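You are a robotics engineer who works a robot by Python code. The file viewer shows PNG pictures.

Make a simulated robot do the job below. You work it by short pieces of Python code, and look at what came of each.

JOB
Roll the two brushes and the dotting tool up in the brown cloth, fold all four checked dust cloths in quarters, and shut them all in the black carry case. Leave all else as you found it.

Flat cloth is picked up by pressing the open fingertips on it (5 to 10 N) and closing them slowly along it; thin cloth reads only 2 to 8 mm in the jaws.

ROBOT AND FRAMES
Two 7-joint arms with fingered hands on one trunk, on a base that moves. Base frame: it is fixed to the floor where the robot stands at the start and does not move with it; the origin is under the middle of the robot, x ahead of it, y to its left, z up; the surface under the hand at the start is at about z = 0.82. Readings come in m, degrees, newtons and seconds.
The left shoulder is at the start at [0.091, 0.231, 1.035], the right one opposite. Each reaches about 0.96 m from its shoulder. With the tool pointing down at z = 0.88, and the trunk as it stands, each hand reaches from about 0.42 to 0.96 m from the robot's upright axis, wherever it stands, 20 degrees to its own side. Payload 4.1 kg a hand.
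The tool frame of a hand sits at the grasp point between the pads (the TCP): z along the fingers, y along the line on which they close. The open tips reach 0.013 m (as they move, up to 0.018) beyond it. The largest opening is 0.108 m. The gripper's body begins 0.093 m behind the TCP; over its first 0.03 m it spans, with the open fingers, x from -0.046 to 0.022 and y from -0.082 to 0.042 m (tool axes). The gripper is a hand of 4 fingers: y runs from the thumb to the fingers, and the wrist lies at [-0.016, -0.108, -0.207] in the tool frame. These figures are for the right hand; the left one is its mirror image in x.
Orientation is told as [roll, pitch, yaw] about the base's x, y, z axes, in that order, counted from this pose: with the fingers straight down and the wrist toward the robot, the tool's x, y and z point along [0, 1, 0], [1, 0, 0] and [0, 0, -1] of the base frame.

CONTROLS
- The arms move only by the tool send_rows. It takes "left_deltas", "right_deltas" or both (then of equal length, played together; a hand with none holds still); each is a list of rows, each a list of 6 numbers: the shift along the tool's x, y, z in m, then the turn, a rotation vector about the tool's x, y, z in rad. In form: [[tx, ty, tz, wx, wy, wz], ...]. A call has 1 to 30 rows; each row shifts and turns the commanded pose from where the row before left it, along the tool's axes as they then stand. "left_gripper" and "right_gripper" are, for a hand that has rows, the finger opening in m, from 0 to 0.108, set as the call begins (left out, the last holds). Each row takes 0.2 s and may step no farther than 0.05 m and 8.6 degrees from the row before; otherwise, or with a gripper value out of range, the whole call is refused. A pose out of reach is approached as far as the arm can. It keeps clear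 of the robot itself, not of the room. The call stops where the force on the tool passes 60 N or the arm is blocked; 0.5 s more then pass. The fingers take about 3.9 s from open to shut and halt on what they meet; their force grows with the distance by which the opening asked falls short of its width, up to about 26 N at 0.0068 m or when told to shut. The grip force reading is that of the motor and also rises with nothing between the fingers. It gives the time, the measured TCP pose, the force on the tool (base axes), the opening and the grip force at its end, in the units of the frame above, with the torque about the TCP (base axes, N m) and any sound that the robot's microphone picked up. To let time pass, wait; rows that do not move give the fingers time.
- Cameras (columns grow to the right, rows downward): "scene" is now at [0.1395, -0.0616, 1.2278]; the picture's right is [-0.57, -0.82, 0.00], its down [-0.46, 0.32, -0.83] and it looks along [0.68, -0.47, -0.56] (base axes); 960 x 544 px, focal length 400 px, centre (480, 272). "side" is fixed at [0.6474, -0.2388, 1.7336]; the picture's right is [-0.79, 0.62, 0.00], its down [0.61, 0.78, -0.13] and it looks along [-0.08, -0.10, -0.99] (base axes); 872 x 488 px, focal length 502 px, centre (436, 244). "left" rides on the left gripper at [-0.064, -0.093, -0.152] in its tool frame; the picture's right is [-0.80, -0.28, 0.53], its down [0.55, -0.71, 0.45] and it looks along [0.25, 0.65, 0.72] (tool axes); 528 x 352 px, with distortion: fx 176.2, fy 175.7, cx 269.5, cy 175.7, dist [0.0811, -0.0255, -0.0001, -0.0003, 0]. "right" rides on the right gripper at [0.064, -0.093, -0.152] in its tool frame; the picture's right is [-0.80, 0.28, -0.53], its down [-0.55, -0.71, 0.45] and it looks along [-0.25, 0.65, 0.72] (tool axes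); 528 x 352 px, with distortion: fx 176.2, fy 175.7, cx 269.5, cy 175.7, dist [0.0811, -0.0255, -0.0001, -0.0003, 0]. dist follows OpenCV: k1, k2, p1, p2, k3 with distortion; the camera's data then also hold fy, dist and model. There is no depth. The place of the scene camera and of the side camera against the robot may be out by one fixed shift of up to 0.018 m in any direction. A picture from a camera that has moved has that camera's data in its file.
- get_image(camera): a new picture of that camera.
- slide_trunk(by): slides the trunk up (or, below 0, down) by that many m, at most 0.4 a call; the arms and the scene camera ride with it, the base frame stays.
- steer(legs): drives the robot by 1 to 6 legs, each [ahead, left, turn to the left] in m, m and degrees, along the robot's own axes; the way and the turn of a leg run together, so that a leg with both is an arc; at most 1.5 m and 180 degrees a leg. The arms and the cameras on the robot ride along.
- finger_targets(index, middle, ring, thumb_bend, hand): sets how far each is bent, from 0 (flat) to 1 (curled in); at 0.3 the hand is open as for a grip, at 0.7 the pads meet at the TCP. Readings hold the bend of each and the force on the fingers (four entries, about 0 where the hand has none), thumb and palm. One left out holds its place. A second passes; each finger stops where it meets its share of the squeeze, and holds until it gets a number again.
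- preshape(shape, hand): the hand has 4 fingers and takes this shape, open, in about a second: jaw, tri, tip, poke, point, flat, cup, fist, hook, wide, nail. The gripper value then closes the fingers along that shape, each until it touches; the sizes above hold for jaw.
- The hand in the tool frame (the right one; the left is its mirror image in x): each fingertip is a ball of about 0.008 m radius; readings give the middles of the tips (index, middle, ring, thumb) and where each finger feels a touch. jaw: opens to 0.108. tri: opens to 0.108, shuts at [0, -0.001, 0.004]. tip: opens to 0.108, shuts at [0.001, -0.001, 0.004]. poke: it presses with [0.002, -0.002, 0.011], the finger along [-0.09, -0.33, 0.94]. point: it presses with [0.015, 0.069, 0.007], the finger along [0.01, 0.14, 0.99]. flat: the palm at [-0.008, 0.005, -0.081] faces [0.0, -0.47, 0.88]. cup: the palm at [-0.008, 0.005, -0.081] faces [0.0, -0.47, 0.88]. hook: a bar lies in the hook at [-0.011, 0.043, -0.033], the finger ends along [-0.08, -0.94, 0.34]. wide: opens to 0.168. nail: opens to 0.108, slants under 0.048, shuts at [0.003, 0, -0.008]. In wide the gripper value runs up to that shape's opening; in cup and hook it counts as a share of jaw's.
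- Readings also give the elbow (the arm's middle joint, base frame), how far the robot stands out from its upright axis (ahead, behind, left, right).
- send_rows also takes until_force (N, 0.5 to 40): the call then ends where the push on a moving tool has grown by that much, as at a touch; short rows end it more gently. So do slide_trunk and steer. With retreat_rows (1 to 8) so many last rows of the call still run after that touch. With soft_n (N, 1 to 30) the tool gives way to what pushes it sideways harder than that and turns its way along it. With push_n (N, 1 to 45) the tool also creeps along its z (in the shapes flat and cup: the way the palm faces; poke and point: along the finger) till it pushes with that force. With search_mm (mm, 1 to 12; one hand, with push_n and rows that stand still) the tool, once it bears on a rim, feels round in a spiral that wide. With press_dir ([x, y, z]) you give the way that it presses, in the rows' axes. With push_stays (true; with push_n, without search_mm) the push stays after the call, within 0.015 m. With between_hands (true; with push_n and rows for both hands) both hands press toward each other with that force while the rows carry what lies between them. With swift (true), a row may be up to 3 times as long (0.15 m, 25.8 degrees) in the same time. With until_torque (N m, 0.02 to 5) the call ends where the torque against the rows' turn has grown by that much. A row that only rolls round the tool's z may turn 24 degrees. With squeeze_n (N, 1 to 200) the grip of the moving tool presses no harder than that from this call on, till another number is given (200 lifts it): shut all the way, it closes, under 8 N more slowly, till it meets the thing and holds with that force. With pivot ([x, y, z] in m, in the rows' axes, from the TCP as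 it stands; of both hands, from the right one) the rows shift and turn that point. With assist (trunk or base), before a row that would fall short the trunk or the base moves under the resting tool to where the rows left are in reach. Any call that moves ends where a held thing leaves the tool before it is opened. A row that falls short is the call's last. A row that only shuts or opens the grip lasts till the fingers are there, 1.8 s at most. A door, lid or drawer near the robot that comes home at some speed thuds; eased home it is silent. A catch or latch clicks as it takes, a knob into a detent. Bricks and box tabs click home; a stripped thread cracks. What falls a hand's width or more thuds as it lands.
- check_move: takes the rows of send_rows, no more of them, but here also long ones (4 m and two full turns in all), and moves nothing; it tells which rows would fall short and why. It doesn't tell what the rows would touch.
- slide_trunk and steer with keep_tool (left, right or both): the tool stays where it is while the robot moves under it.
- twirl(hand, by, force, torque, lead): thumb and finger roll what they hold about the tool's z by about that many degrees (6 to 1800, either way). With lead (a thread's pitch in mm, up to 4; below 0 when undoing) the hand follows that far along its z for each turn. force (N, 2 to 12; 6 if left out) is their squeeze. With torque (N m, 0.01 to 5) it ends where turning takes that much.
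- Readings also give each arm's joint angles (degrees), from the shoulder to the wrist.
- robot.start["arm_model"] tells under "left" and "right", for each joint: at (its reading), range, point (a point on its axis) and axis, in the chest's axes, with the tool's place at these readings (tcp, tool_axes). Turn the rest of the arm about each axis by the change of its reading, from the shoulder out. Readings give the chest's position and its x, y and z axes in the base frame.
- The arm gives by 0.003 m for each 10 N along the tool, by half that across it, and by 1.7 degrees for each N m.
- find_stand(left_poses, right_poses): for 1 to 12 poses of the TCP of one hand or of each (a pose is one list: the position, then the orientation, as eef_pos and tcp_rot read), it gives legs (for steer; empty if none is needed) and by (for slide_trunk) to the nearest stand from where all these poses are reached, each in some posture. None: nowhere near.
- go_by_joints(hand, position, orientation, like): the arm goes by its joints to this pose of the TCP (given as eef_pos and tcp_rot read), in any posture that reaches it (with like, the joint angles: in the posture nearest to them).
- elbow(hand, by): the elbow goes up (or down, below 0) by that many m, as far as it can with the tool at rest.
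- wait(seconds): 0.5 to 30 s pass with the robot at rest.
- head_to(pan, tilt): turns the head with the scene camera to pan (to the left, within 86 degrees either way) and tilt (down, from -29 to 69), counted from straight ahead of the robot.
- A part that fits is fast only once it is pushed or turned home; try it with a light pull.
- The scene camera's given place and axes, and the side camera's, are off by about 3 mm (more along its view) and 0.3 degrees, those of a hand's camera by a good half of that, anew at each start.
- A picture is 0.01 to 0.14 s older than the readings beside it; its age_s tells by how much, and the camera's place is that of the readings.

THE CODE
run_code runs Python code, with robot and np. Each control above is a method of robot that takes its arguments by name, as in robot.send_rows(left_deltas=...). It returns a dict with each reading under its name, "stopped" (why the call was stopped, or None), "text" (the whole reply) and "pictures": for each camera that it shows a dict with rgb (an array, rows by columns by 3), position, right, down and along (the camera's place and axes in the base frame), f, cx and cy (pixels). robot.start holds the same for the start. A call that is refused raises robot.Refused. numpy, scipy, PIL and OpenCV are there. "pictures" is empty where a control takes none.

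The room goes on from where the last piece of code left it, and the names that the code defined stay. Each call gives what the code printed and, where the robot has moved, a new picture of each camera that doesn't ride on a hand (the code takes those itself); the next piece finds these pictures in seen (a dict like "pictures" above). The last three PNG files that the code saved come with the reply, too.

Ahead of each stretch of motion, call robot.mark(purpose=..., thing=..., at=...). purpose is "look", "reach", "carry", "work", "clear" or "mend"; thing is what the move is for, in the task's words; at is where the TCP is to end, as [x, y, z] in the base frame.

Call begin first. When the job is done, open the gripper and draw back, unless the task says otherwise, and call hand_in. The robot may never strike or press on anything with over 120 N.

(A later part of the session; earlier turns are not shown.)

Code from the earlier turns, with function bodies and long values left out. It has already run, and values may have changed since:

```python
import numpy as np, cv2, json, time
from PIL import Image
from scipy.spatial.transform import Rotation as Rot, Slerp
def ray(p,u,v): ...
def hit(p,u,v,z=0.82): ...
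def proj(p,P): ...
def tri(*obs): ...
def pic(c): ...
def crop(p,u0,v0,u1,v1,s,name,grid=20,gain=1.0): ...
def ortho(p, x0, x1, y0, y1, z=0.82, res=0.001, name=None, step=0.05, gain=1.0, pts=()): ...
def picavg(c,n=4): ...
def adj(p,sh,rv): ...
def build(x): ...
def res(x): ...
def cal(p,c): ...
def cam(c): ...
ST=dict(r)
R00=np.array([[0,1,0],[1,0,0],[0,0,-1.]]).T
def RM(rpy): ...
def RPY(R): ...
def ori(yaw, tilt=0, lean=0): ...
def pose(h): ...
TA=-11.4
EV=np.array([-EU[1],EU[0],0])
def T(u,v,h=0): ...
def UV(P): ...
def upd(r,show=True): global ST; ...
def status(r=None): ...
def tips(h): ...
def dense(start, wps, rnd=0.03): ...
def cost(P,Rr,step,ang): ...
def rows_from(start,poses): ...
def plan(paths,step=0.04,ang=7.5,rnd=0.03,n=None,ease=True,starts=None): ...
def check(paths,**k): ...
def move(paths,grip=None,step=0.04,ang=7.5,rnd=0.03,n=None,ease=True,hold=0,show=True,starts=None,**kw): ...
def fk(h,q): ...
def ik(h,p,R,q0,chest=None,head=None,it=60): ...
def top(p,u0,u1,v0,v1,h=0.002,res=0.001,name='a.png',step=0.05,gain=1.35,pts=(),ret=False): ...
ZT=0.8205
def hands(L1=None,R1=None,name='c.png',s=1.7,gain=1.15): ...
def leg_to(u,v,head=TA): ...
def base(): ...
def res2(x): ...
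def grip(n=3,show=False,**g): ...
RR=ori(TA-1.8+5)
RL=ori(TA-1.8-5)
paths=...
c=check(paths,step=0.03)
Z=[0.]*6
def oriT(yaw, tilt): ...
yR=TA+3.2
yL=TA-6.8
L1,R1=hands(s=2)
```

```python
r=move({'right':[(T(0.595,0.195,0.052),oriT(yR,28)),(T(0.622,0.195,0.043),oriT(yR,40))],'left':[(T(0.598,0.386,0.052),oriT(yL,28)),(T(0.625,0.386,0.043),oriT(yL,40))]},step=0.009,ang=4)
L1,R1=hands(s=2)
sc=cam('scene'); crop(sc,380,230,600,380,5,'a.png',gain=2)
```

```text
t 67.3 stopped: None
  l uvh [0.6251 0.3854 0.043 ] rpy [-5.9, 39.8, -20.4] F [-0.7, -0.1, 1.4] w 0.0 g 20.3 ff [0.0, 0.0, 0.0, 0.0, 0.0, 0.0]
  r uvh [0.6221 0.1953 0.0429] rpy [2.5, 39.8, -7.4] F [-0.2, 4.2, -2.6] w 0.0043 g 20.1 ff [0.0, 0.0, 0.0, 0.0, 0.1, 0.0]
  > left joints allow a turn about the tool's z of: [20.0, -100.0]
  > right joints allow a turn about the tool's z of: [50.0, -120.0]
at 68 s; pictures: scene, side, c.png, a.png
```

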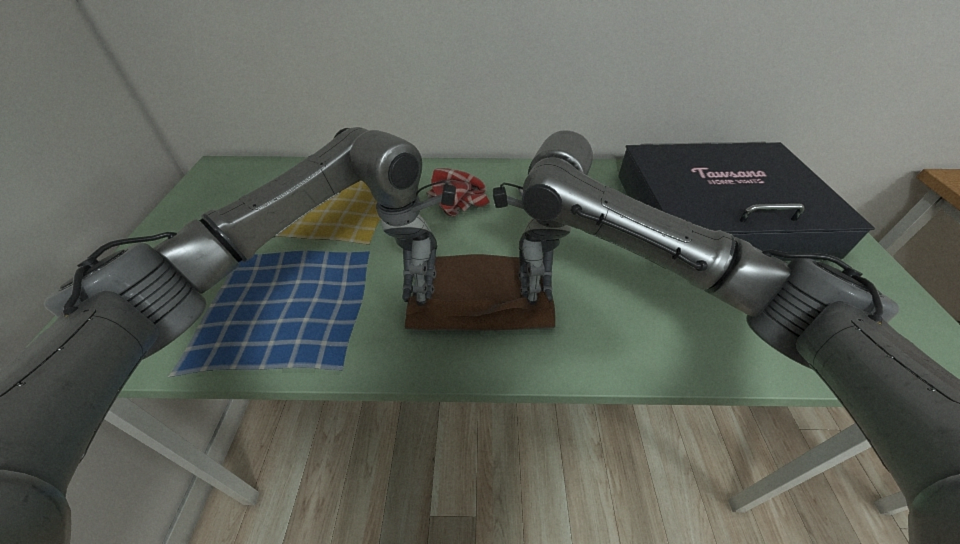

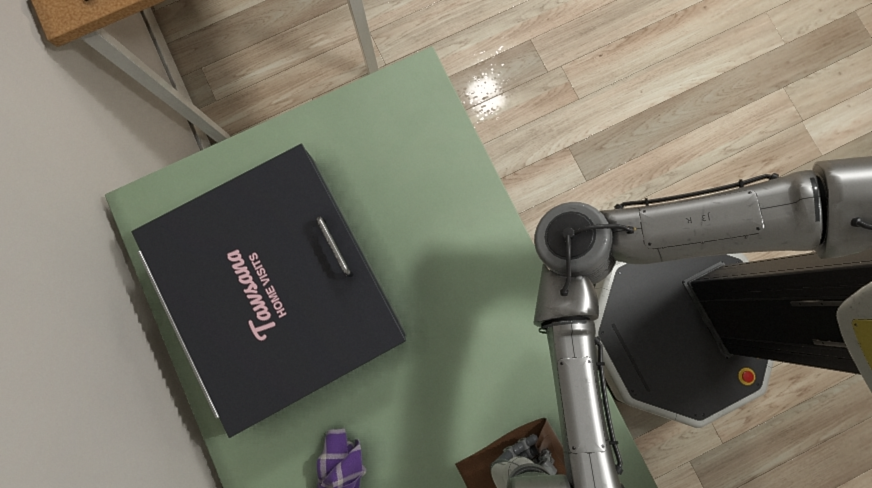

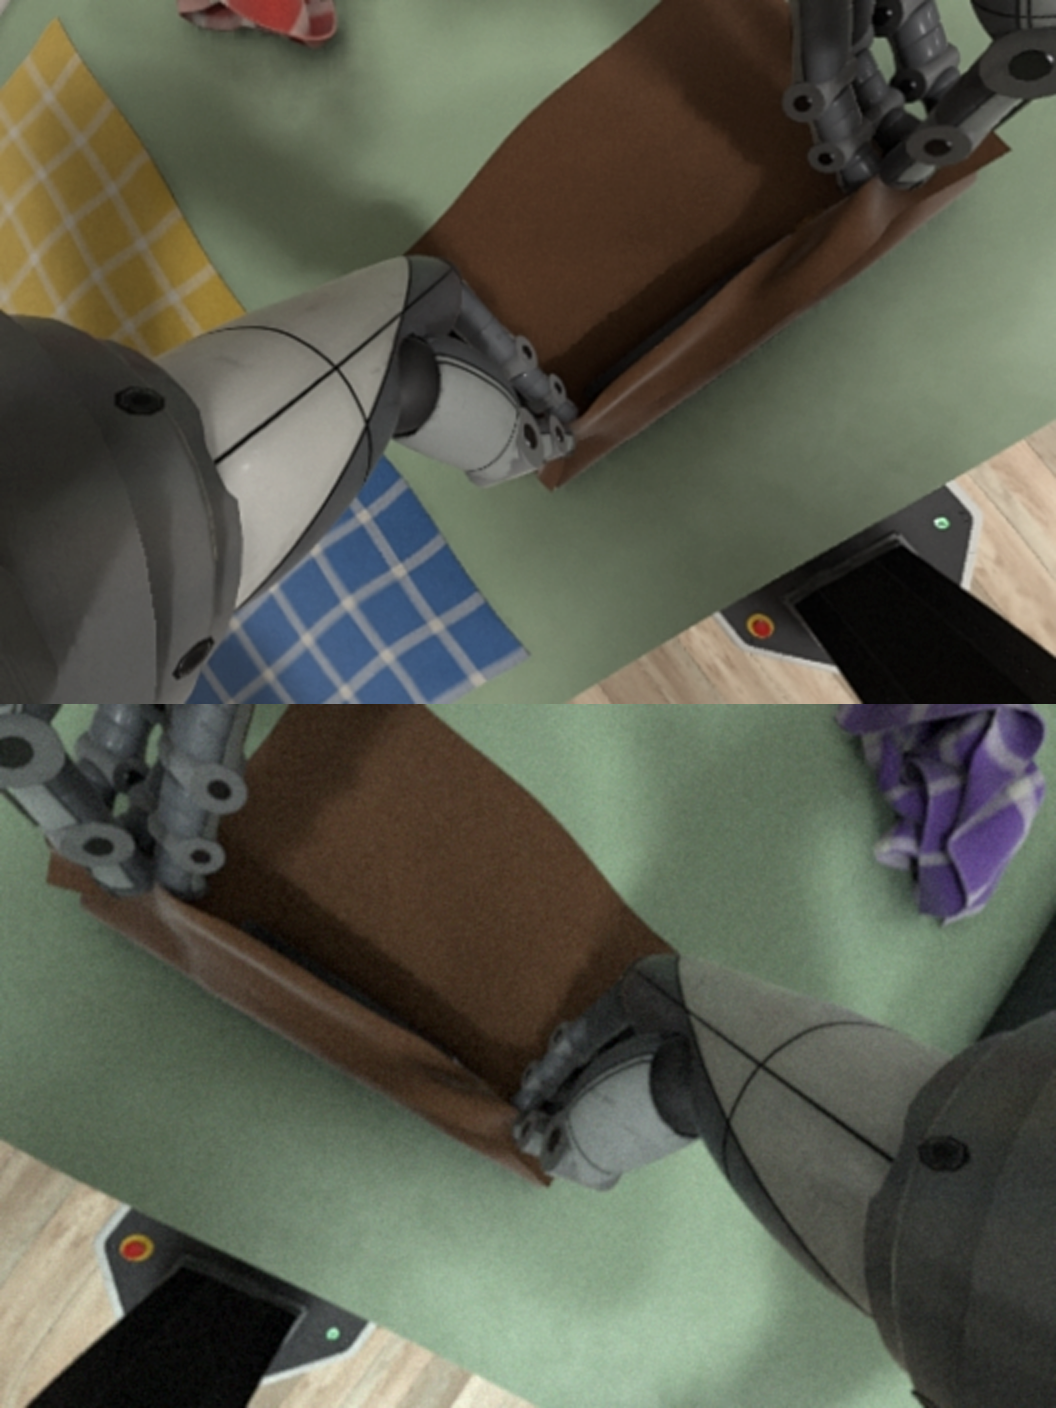

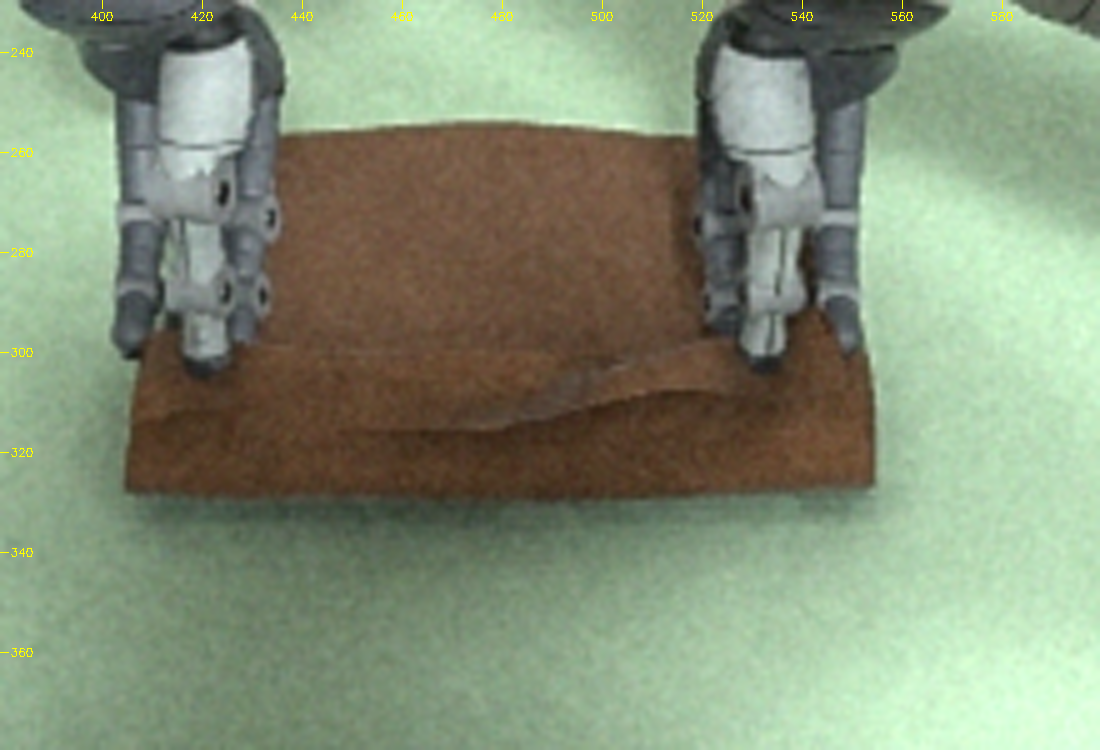

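```python
r=move({'right':[(T(0.645,0.195,0.036),oriT(yR,40)),(T(0.662,0.195,0.024),oriT(yR,40))],'left':[(T(0.648,0.386,0.036),oriT(yL,40)),(T(0.665,0.386,0.024),oriT(yL,40))]},step=0.009,ang=4)
print(tips('left'),tips('right'))
L1,R1=hands(s=2)
sc=cam('scene'); crop(sc,380,230,600,380,5,'a.png',gain=2)
top(sc,0.5,0.8,0.12,0.45,h=0.012,res=0.0005,name='b.png',step=0.02,gain=2)
```

```text
t 69.2 stopped: None
  l uvh [0.6649 0.3854 0.0241] rpy [-5.8, 39.5, -20.3] F [-1.4, -0.2, 1.5] w 0.0 g 20.4 ff [0.0, 0.0, 0.0, 0.0, 0.0, 0.0]
  r uvh [0.6618 0.1952 0.0235] rpy [3.1, 39.9, -6.9] F [-2.3, 3.1, -2.0] w 0.0043 g 19.6 ff [0.1, 0.0, 0.0, 0.0, 0.1, 0.0]
  > left joints allow a turn about the tool's z of: [20.0, -90.0]
  > right joints allow a turn about the tool's z of: [40.0, -100.0]
[[0.663  0.3761 0.0193]
 [0.6637 0.3957 0.0188]
 [0.6665 0.4135 0.0213]
 [0.6553 0.3853 0.0272]] [[0.6671 0.2031 0.0136]
 [0.6654 0.1857 0.0165]
 [0.6658 0.1692 0.0192]
 [0.66   0.1966 0.0255]]
at 69 s; pictures: scene, side, c.png, a.png, b.png
```

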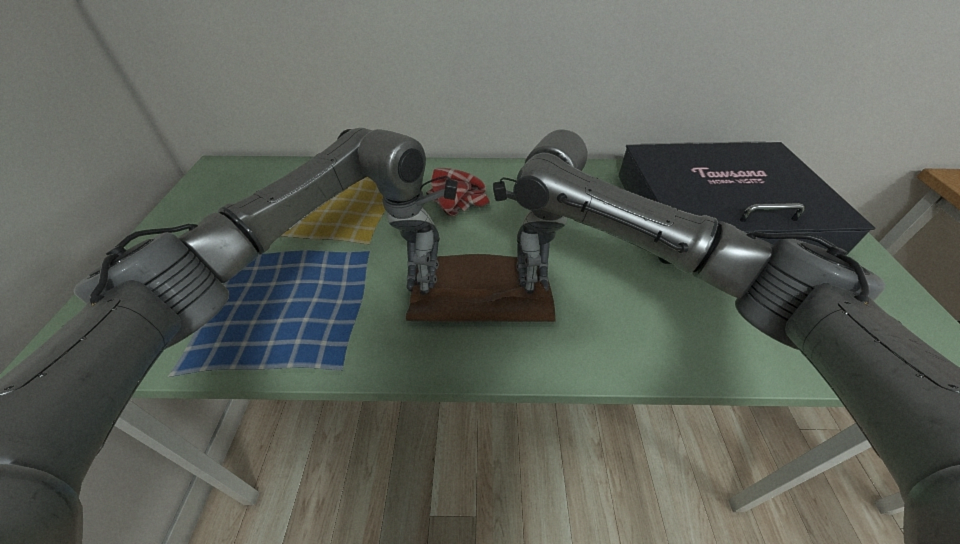

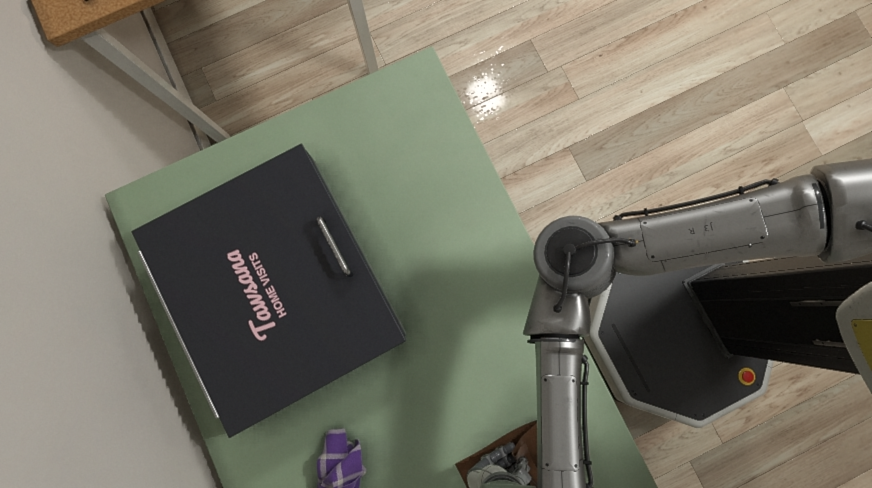

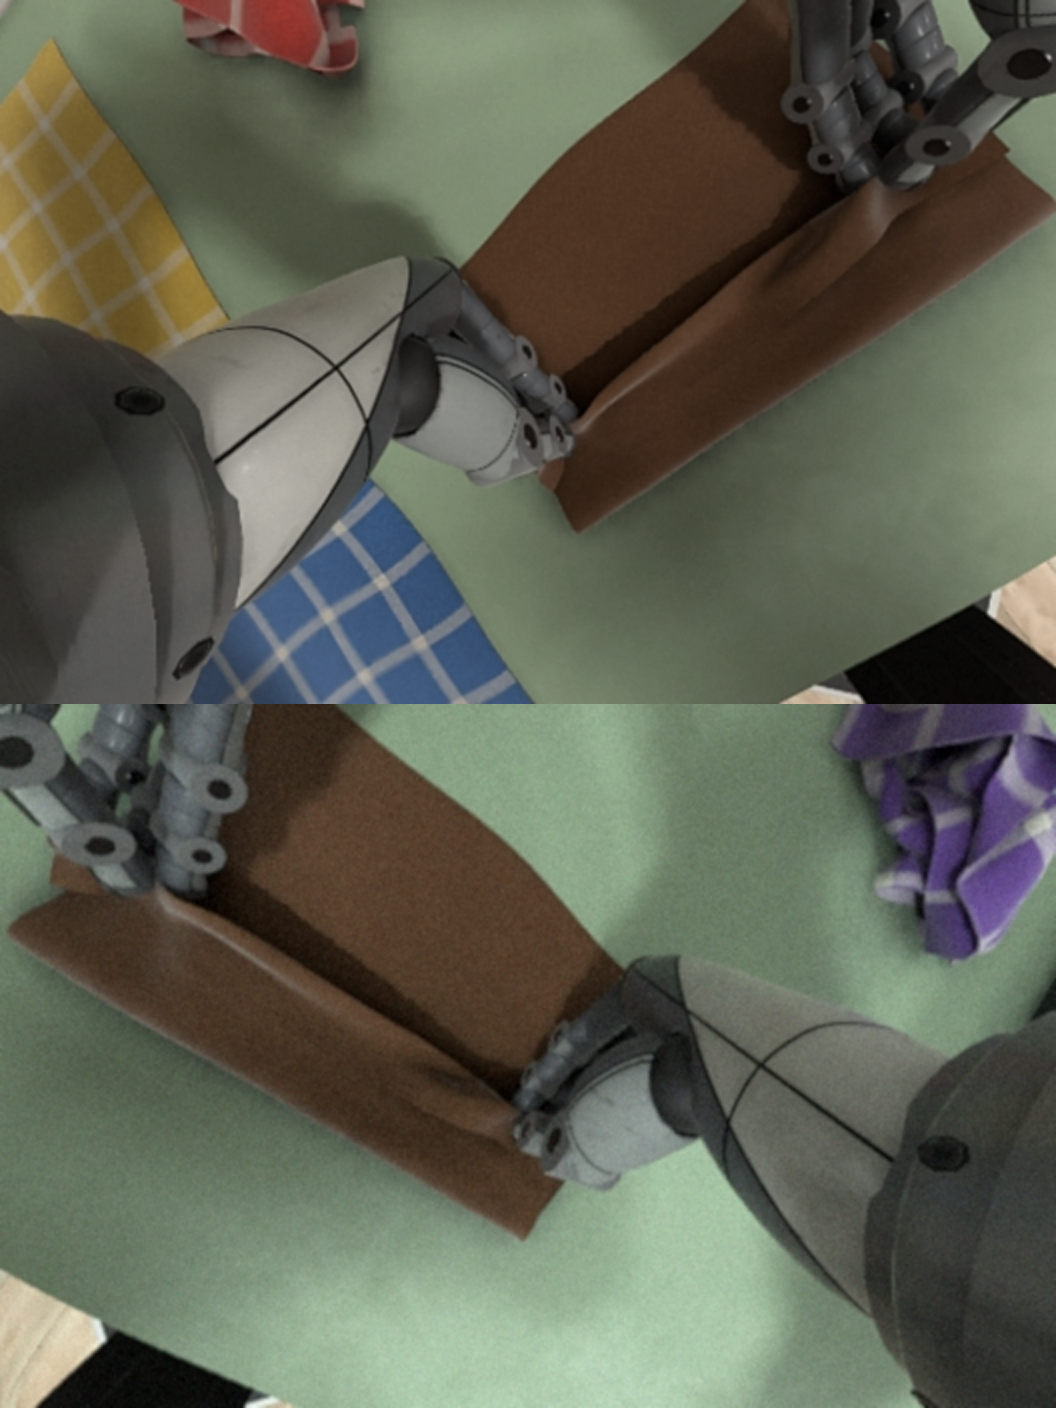

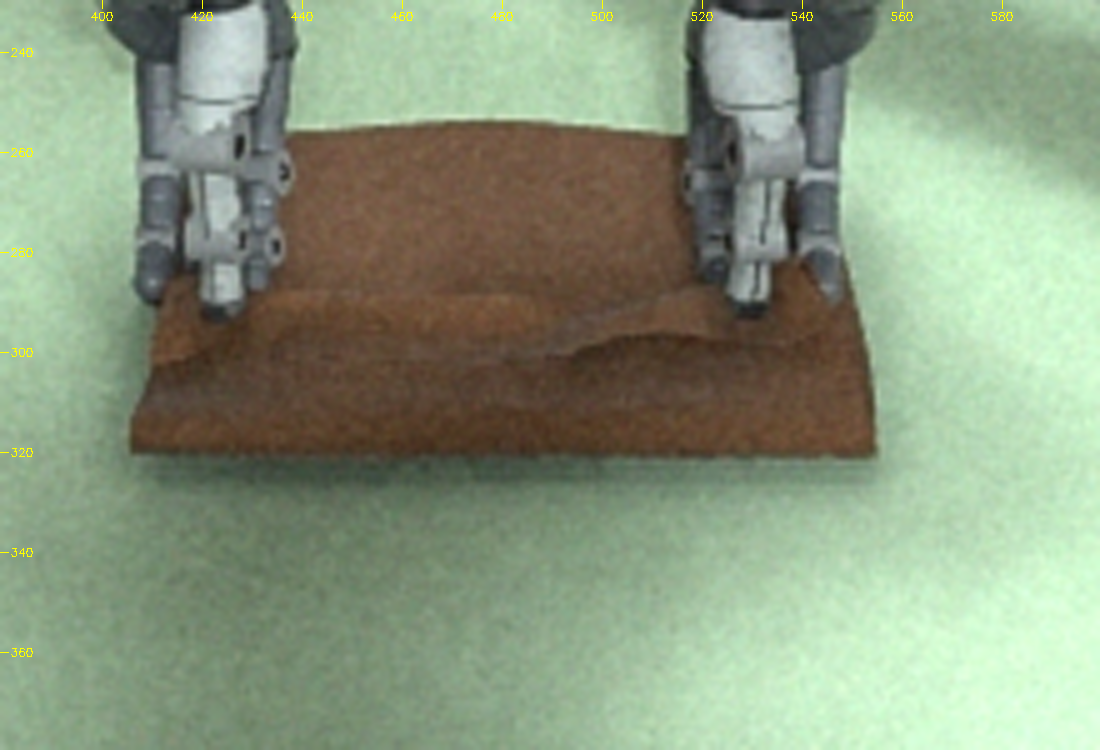

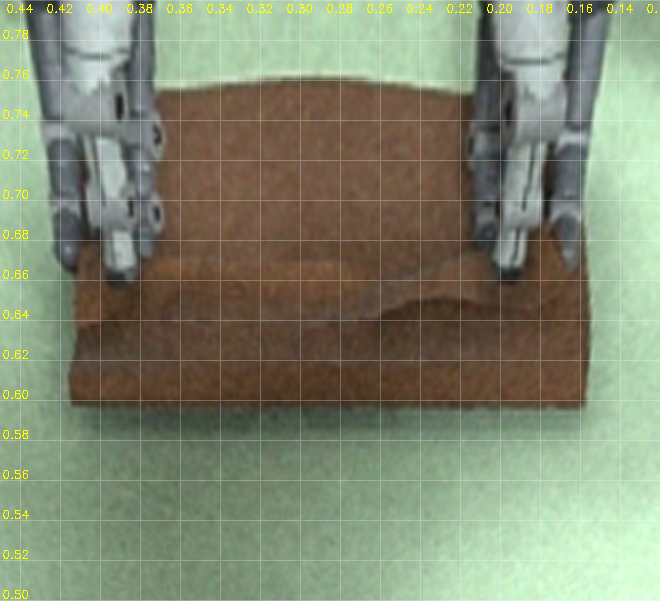

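```python
robot.mark(purpose='clear',thing='the brown cloth',at=T(0.68,0.195,0.06).tolist())
r=move({'right':[(T(0.672,0.195,0.033),oriT(yR,40))],'left':[(T(0.675,0.386,0.031),oriT(yL,40))]},n=5,ease=False,grip={'left':0.03,'right':0.03},show=False)
r=move({'right':[(T(0.685,0.195,0.062),oriT(yR,30))],'left':[(T(0.688,0.386,0.062),oriT(yL,30))]},step=0.012,ang=5)
L1,R1=hands(s=2)
sc=cam('scene'); crop(sc,380,230,600,380,5,'a.png',gain=2)
top(sc,0.5,0.8,0.12,0.45,h=0.012,res=0.0005,name='b.png',step=0.02,gain=2)
```

```text
t 72.1 stopped: None
  l uvh [0.6885 0.3861 0.0615] rpy [-3.5, 30.3, -19.0] F [-1.0, -0.7, -0.3] w 0.0288 g 0.0 ff [0.0, 0.0, 0.0, 0.0, 0.1, 0.0]
  r uvh [0.6853 0.1944 0.0617] rpy [1.9, 30.3, -7.6] F [-0.6, 2.6, -2.2] w 0.0304 g 0.0 ff [0.1, 0.0, 0.1, 0.1, 0.1, 0.0]
  > left joints allow a turn about the tool's z of: [20.0, -100.0]
  > right joints allow a turn about the tool's z of: [40.0, -110.0]
at 72 s; pictures: scene, side, c.png, a.png, b.png
```

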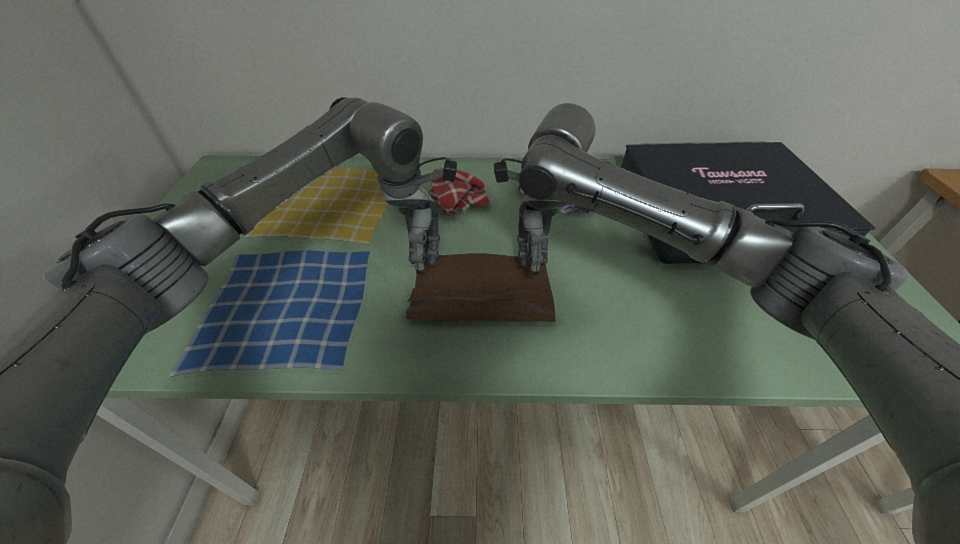

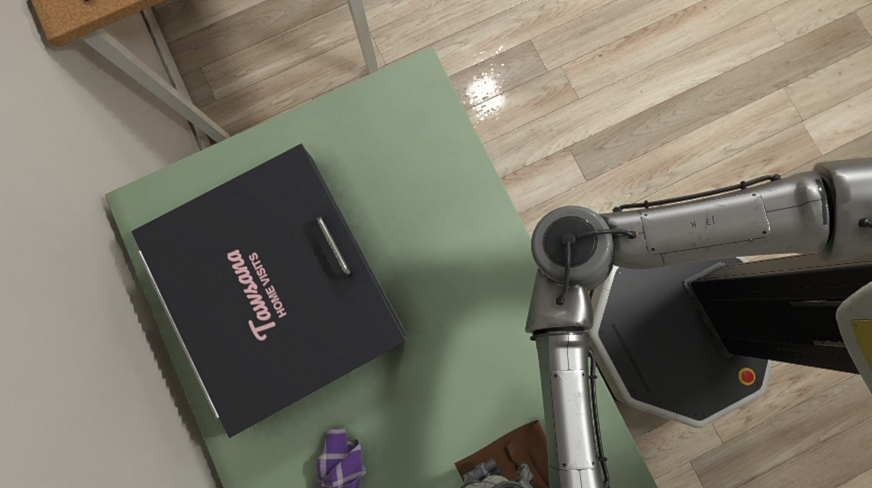

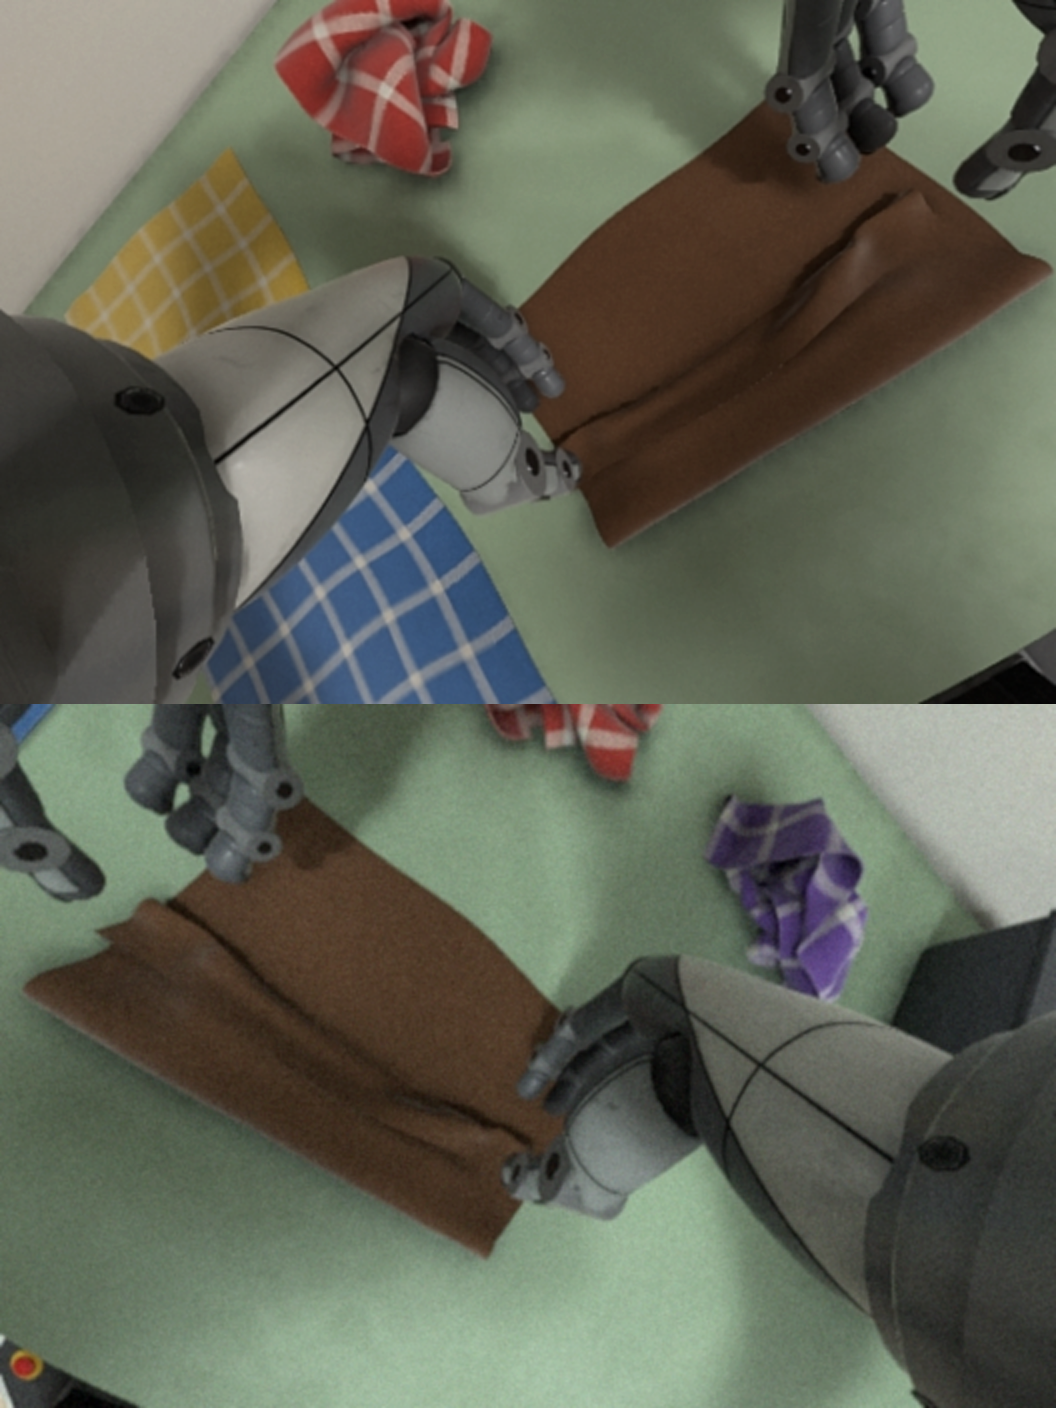

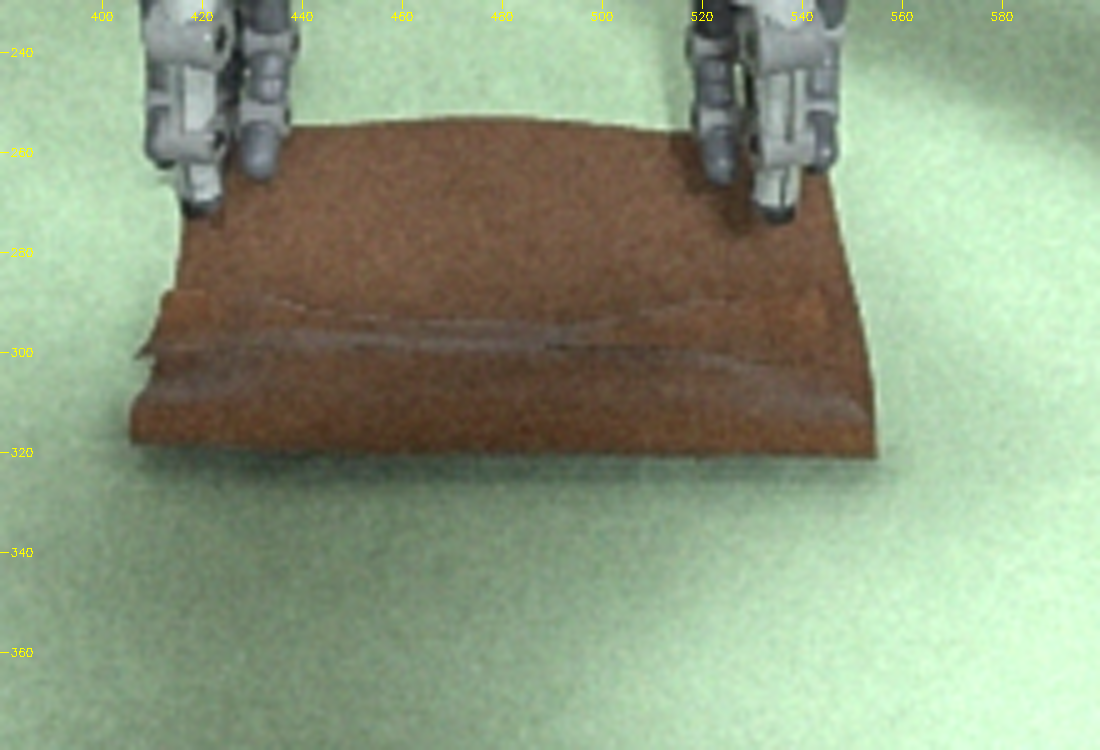

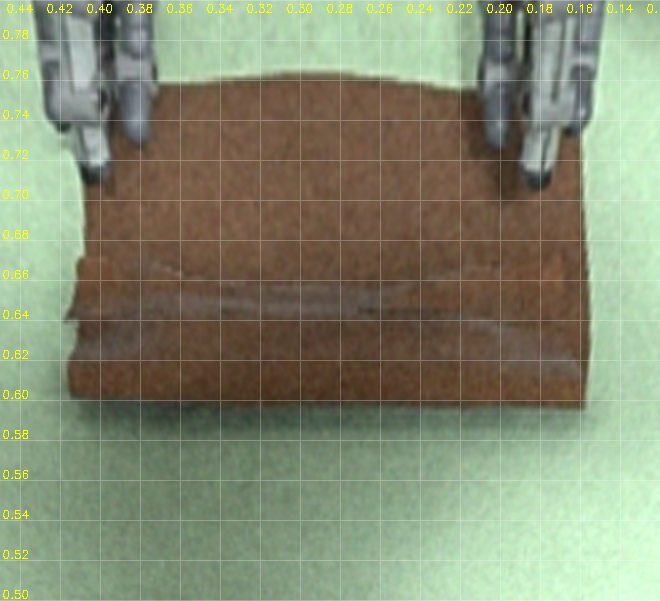

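```python
sd=cam('side')
crop(R1,0,80,120,160,9,'a.png',grid=10,gain=2.2)
crop(L1,420,80,528,160,9,'b.png',grid=10,gain=2.2)
crop(sd,440,400,580,488,8,'c.png',grid=10,gain=2)
```

```text
at 72 s; pictures: a.png, b.png, c.png
```

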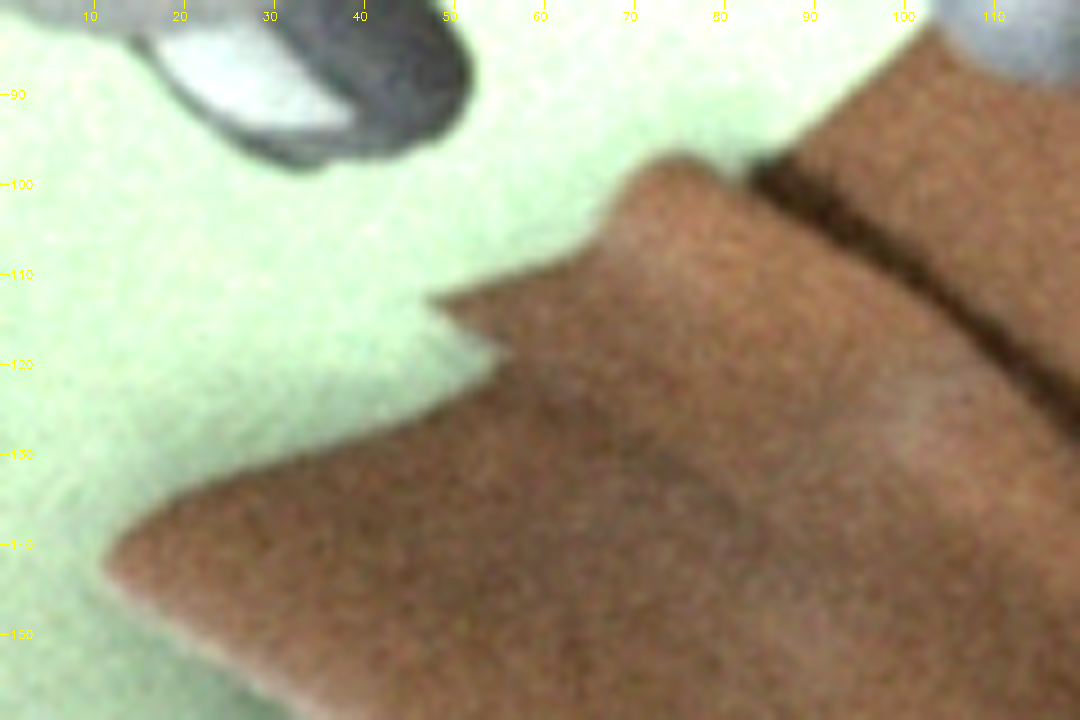

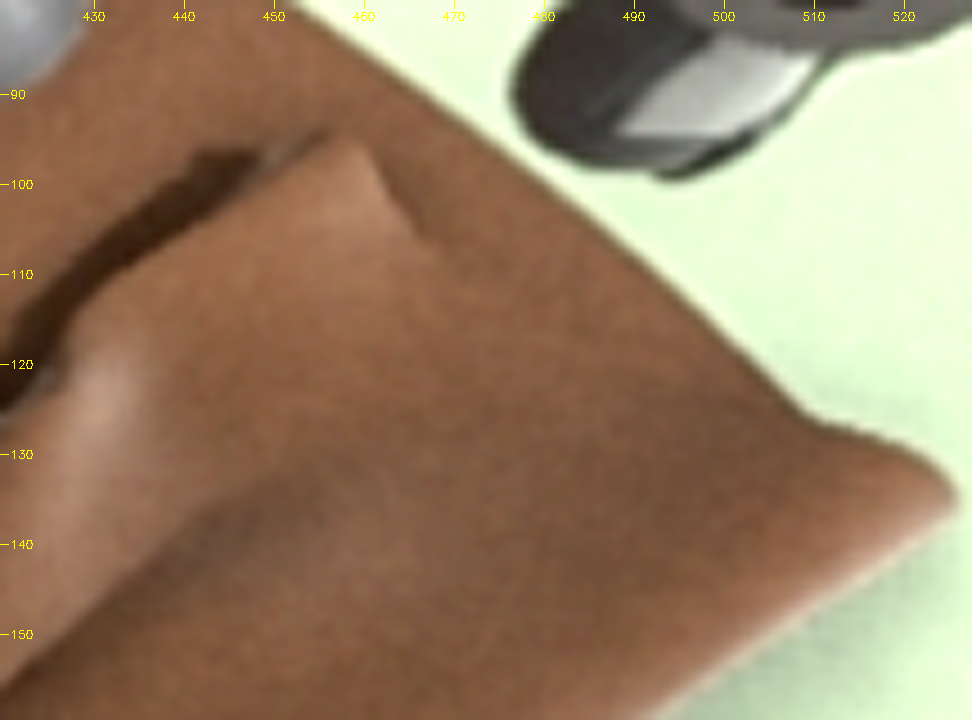

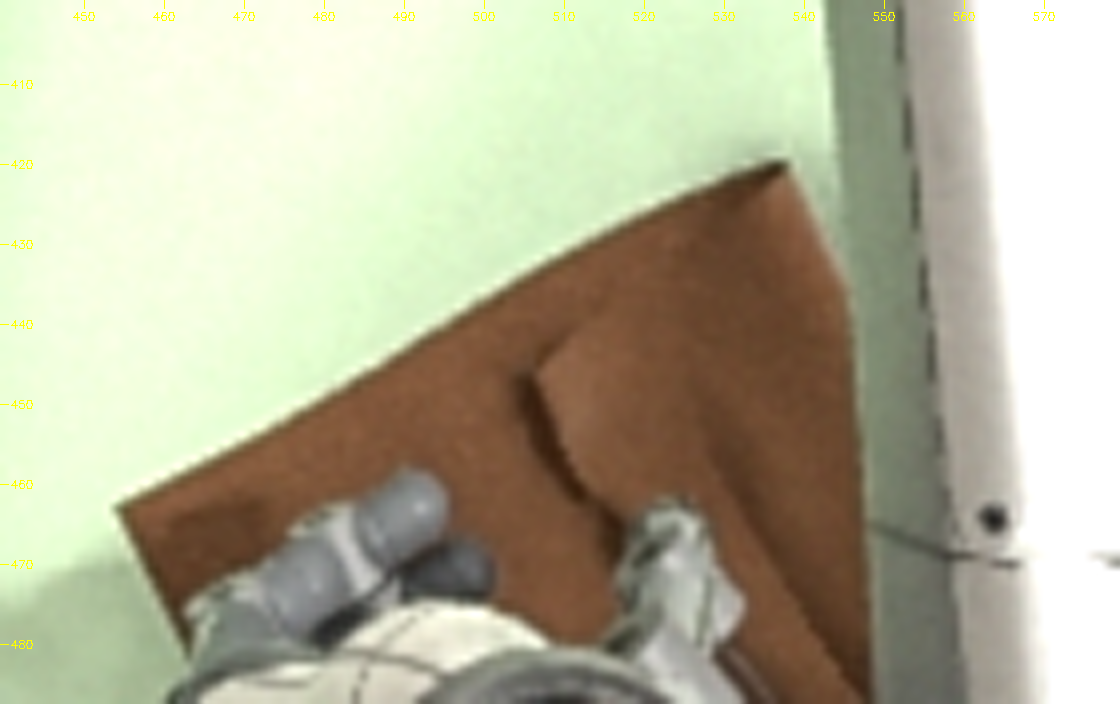

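```python
def hitv(p,u,v,vv):
    d=ray(p,u,v); t=(vv-p['position']@EV)/(d@EV); return UV(p['position']+t*d)
print('left end',[hitv(R1,*uv,0.411)[[0,2]].round(4).tolist() for uv in [(11,142.5),(15,137),(20,133.5),(32,130),(46,126),(56,119),(47,113),(65,107),(74,96.5),(82,100)]])
print('right end',[hitv(L1,*uv,0.160)[[0,2]].round(4).tolist() for uv in [(526,135),(522,130),(515,127),(509,125.5)]])
print('cams',UV(R1['position']),UV(L1['position']),UV(sc['position']))
for (p,uv) in [(sc,(480,320)),(R1,(128,(1128-704)/2)),(L1,(415,200))]:
    print([UV(hit(p,*uv,z=ZT+h))[:2].round(4).tolist() for h in (0.005,0.012,0.02)])
print(UV(tri((sc,406.5,301),(R1,47,113))[0]))
def oriH(h,tilt,lean=12,toe=8,yaw=-1.0):
    s=1 if h=='right' else -1
    return (Rot.from_euler('z',TA+yaw,degrees=True)*Rot.from_euler('y',tilt,degrees=True)*Rot.from_euler('z',s*toe,degrees=True)*Rot.from_euler('x',s*lean,degrees=True)).as_matrix()@R00
for h in ('left','right'): print(h,UV(oriH(h,0)@np.array([0,0,-1.])+[0,0,ZT]))
for tl in (-20,-10,0):
  for lean,toe in ((12,8),(15,5),(18,0)):
    print(tl,lean,toe)
    c=check({'right':[(T(0.63,0.24,0.06),oriH('right',10,lean,toe)),(T(0.615,0.255,0.016),oriH('right',tl,lean,toe)),(T(0.64,0.255,0.05),oriH('right',20,lean,toe)),(T(0.67,0.255,0.025),oriH('right',60,lean,toe))],
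         'left':[(T(0.63,0.36,0.06),oriH('left',10,lean,toe)),(T(0.615,0.35,0.016),oriH('left',tl,lean,toe)),(T(0.64,0.35,0.05),oriH('left',20,lean,toe)),(T(0.67,0.35,0.025),oriH('left',60,lean,toe))]})
```

```text
left end [[0.6136, 0.0211], [0.6194, 0.0223], [0.6237, 0.0213], [0.6299, 0.0151], [0.6378, 0.0074], [0.6478, 0.0054], [0.6497, 0.0176], [0.6622, 0.0087], [0.6754, 0.0107], [0.6767, 0.0008]]
right end [[0.6049, 0.0149], [0.6108, 0.0162], [0.6156, 0.0137], [0.6189, 0.0106]]
cams [0.6795 0.254  0.2406] [0.679  0.3323 0.2431] [0.1888 0.2865 0.5705]
[[0.6032, 0.2865], [0.5981, 0.2865], [0.5922, 0.2865]]
[[0.605, 0.3078], [0.6072, 0.3062], [0.6097, 0.3044]]
[[0.6071, 0.2641], [0.6092, 0.2661], [0.6116, 0.2684]]
[0.6476 0.4209 0.0028]
left [0.0325 0.2054 0.9781]
right [ 0.0253 -0.2064  0.9781]
-20 12 8
19 rows: every row is in reach
left fingertips at the last pose, as now bent (base frame): [[0.732, 0.198, 0.827], [0.734, 0.215, 0.823], [0.739, 0.233, 0.821], [0.713, 0.218, 0.865]]
right fingertips at the last pose, as now bent (base frame): [[0.719, 0.129, 0.826], [0.713, 0.111, 0.822], [0.711, 0.094, 0.82], [0.693, 0.118, 0.865]]
-20 15 5
19 rows: every row is in reach
left fingertips at the last pose, as now bent (base frame): [[0.733, 0.199, 0.826], [0.734, 0.216, 0.823], [0.738, 0.234, 0.821], [0.713, 0.216, 0.864]]
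right fingertips at the last pose, as now bent (base frame): [[0.72, 0.128, 0.826], [0.712, 0.11, 0.822], [0.709, 0.093, 0.82], [0.693, 0.119, 0.864]]
-20 18 0
20 rows: every row is in reach
left fingertips at the last pose, as now bent (base frame): [[0.734, 0.201, 0.826], [0.733, 0.218, 0.823], [0.736, 0.237, 0.822], [0.712, 0.215, 0.865]]
right fingertips at the last pose, as now bent (base frame): [[0.72, 0.126, 0.825], [0.711, 0.109, 0.822], [0.706, 0.093, 0.822], [0.693, 0.122, 0.865]]
-10 12 8
17 rows: every row is in reach
left fingertips at the last pose, as now bent (base frame): [[0.732, 0.198, 0.826], [0.734, 0.215, 0.822], [0.74, 0.233, 0.82], [0.713, 0.218, 0.864]]
right fingertips at the last pose, as now bent (base frame): [[0.719, 0.129, 0.826], [0.713, 0.111, 0.822], [0.711, 0.094, 0.82], [0.693, 0.118, 0.865]]
-10 15 5
17 rows: every row is in reach
left fingertips at the last pose, as now bent (base frame): [[0.733, 0.199, 0.826], [0.733, 0.216, 0.823], [0.738, 0.234, 0.821], [0.712, 0.217, 0.865]]
right fingertips at the last pose, as now bent (base frame): [[0.72, 0.127, 0.826], [0.713, 0.11, 0.822], [0.709, 0.093, 0.82], [0.693, 0.119, 0.865]]
-10 18 0
17 rows: every row is in reach
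left fingertips at the last pose, as now bent (base frame): [[0.734, 0.2, 0.826], [0.733, 0.218, 0.823], [0.735, 0.236, 0.822], [0.712, 0.215, 0.865]]
right fingertips at the last pose, as now bent (base frame): [[0.72, 0.126, 0.825], [0.711, 0.109, 0.822], [0.706, 0.093, 0.822], [0.693, 0.122, 0.865]]
0 12 8
14 rows: every row is in reach
left fingertips at the last pose, as now bent (base frame): [[0.732, 0.198, 0.827], [0.734, 0.215, 0.823], [0.739, 0.233, 0.82], [0.713, 0.218, 0.864]]
right fingertips at the last pose, as now bent (base frame): [[0.719, 0.129, 0.826], [0.713, 0.111, 0.822], [0.711, 0.094, 0.82], [0.693, 0.118, 0.865]]
0 15 5
14 rows: every row is in reach
left fingertips at the last pose, as now bent (base frame): [[0.733, 0.199, 0.826], [0.734, 0.216, 0.822], [0.738, 0.234, 0.821], [0.713, 0.217, 0.864]]
right fingertips at the last pose, as now bent (base frame): [[0.72, 0.128, 0.826], [0.713, 0.111, 0.822], [0.709, 0.093, 0.82], [0.693, 0.119, 0.865]]
0 18 0
14 rows: every row is in reach
left fingertips at the last pose, as now bent (base frame): [[0.734, 0.2, 0.826], [0.733, 0.218, 0.823], [0.736, 0.236, 0.822], [0.712, 0.214, 0.865]]
right fingertips at the last pose, as now bent (base frame): [[0.72, 0.126, 0.825], [0.711, 0.109, 0.822], [0.706, 0.092, 0.822], [0.693, 0.122, 0.865]]
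at 72 s; pictures: scene, side
```

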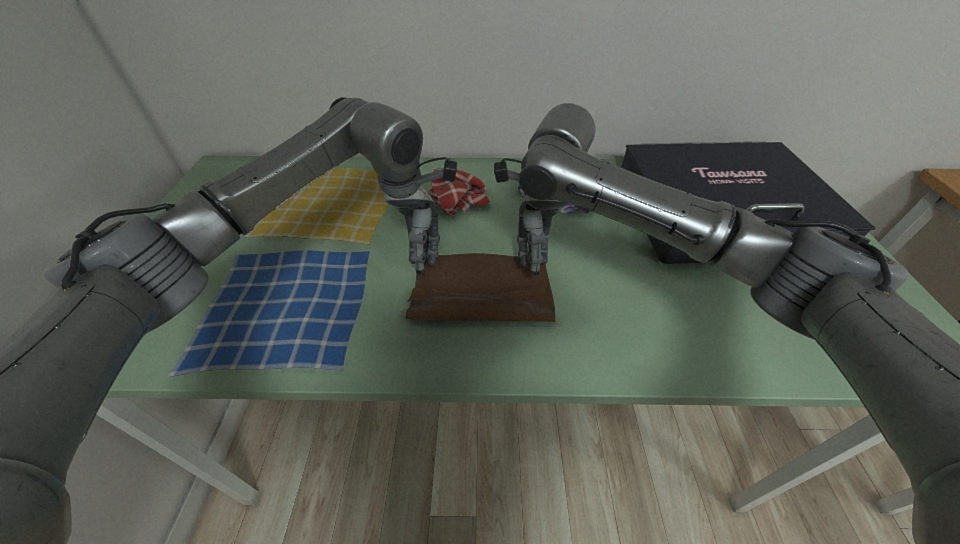

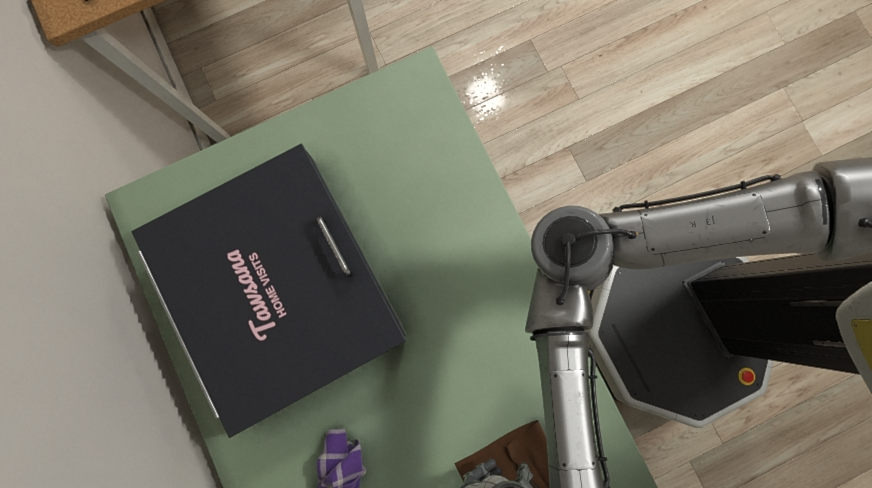

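```python
def handcam(h,uvh,rpy):
    q=dict(L1 if h=='left' else R1); p0,R0_=pose(h); p=T(*uvh); R=RM(rpy); M=R@R0_.T
    q['position']=p+M@(q['position']-p0)
    for k in ('right','down','along'): q[k]=M@q[k]
    return q
q=handcam('left',(0.6251,0.3854,0.043),(-5.9,39.8,-20.4))
for uv in [(295,192),(340,153),(377,127)]: print('black front',UV(hit(q,*uv,z=ZT+0.008)))
for uv in [(330,211),(420,140)]: print('back',UV(hit(q,*uv,z=ZT+0.015)))
def enh(p,u0,u1,v0,v1,h,res,name,step=0.02):
    raw=top(p,u0,u1,v0,v1,h=h,res=res,name=name,step=step,gain=1.0,ret=True)
    g=cv2.GaussianBlur(raw.astype(float).sum(2),(0,0),2)
    m=(raw[...,0].astype(int)>raw[...,1]+8)
    lo,hi=np.percentile(g[m],[1,99]); g=np.clip((g-lo)/(hi-lo),0,1)*255
    im=np.repeat(g[...,None],3,2).astype(np.uint8)
    for x in np.arange(np.ceil(u0/step)*step,u1,step):
        r_=int(round((u1-x)/res)); cv2.line(im,(0,r_),(25,r_),(255,0,0),1); cv2.putText(im,f'{x:.2f}',(2,r_-2),0,0.4,(255,0,0),1)
    for y in np.arange(np.ceil(v0/step)*step,v1,step):
        c_=int(round((v1-y)/res)); cv2.putText(im,f'{y:.2f}',(c_-14,12),0,0.38,(255,0,0),1)
    return im
ims=[enh(p,0.58,0.70,0.14,0.44,0.012,0.0003,'t.png') for p in (sc,L1,R1)]
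Image.fromarray(np.vstack(ims)).save('a.png')
```

```text
black front [0.6223 0.3585 0.008 ]
black front [0.6261 0.29   0.008 ]
black front [0.6239 0.2446 0.008 ]
back [0.5818 0.3406 0.015 ]
back [0.5883 0.2269 0.015 ]
at 72 s; pictures: t.png, a.png
```

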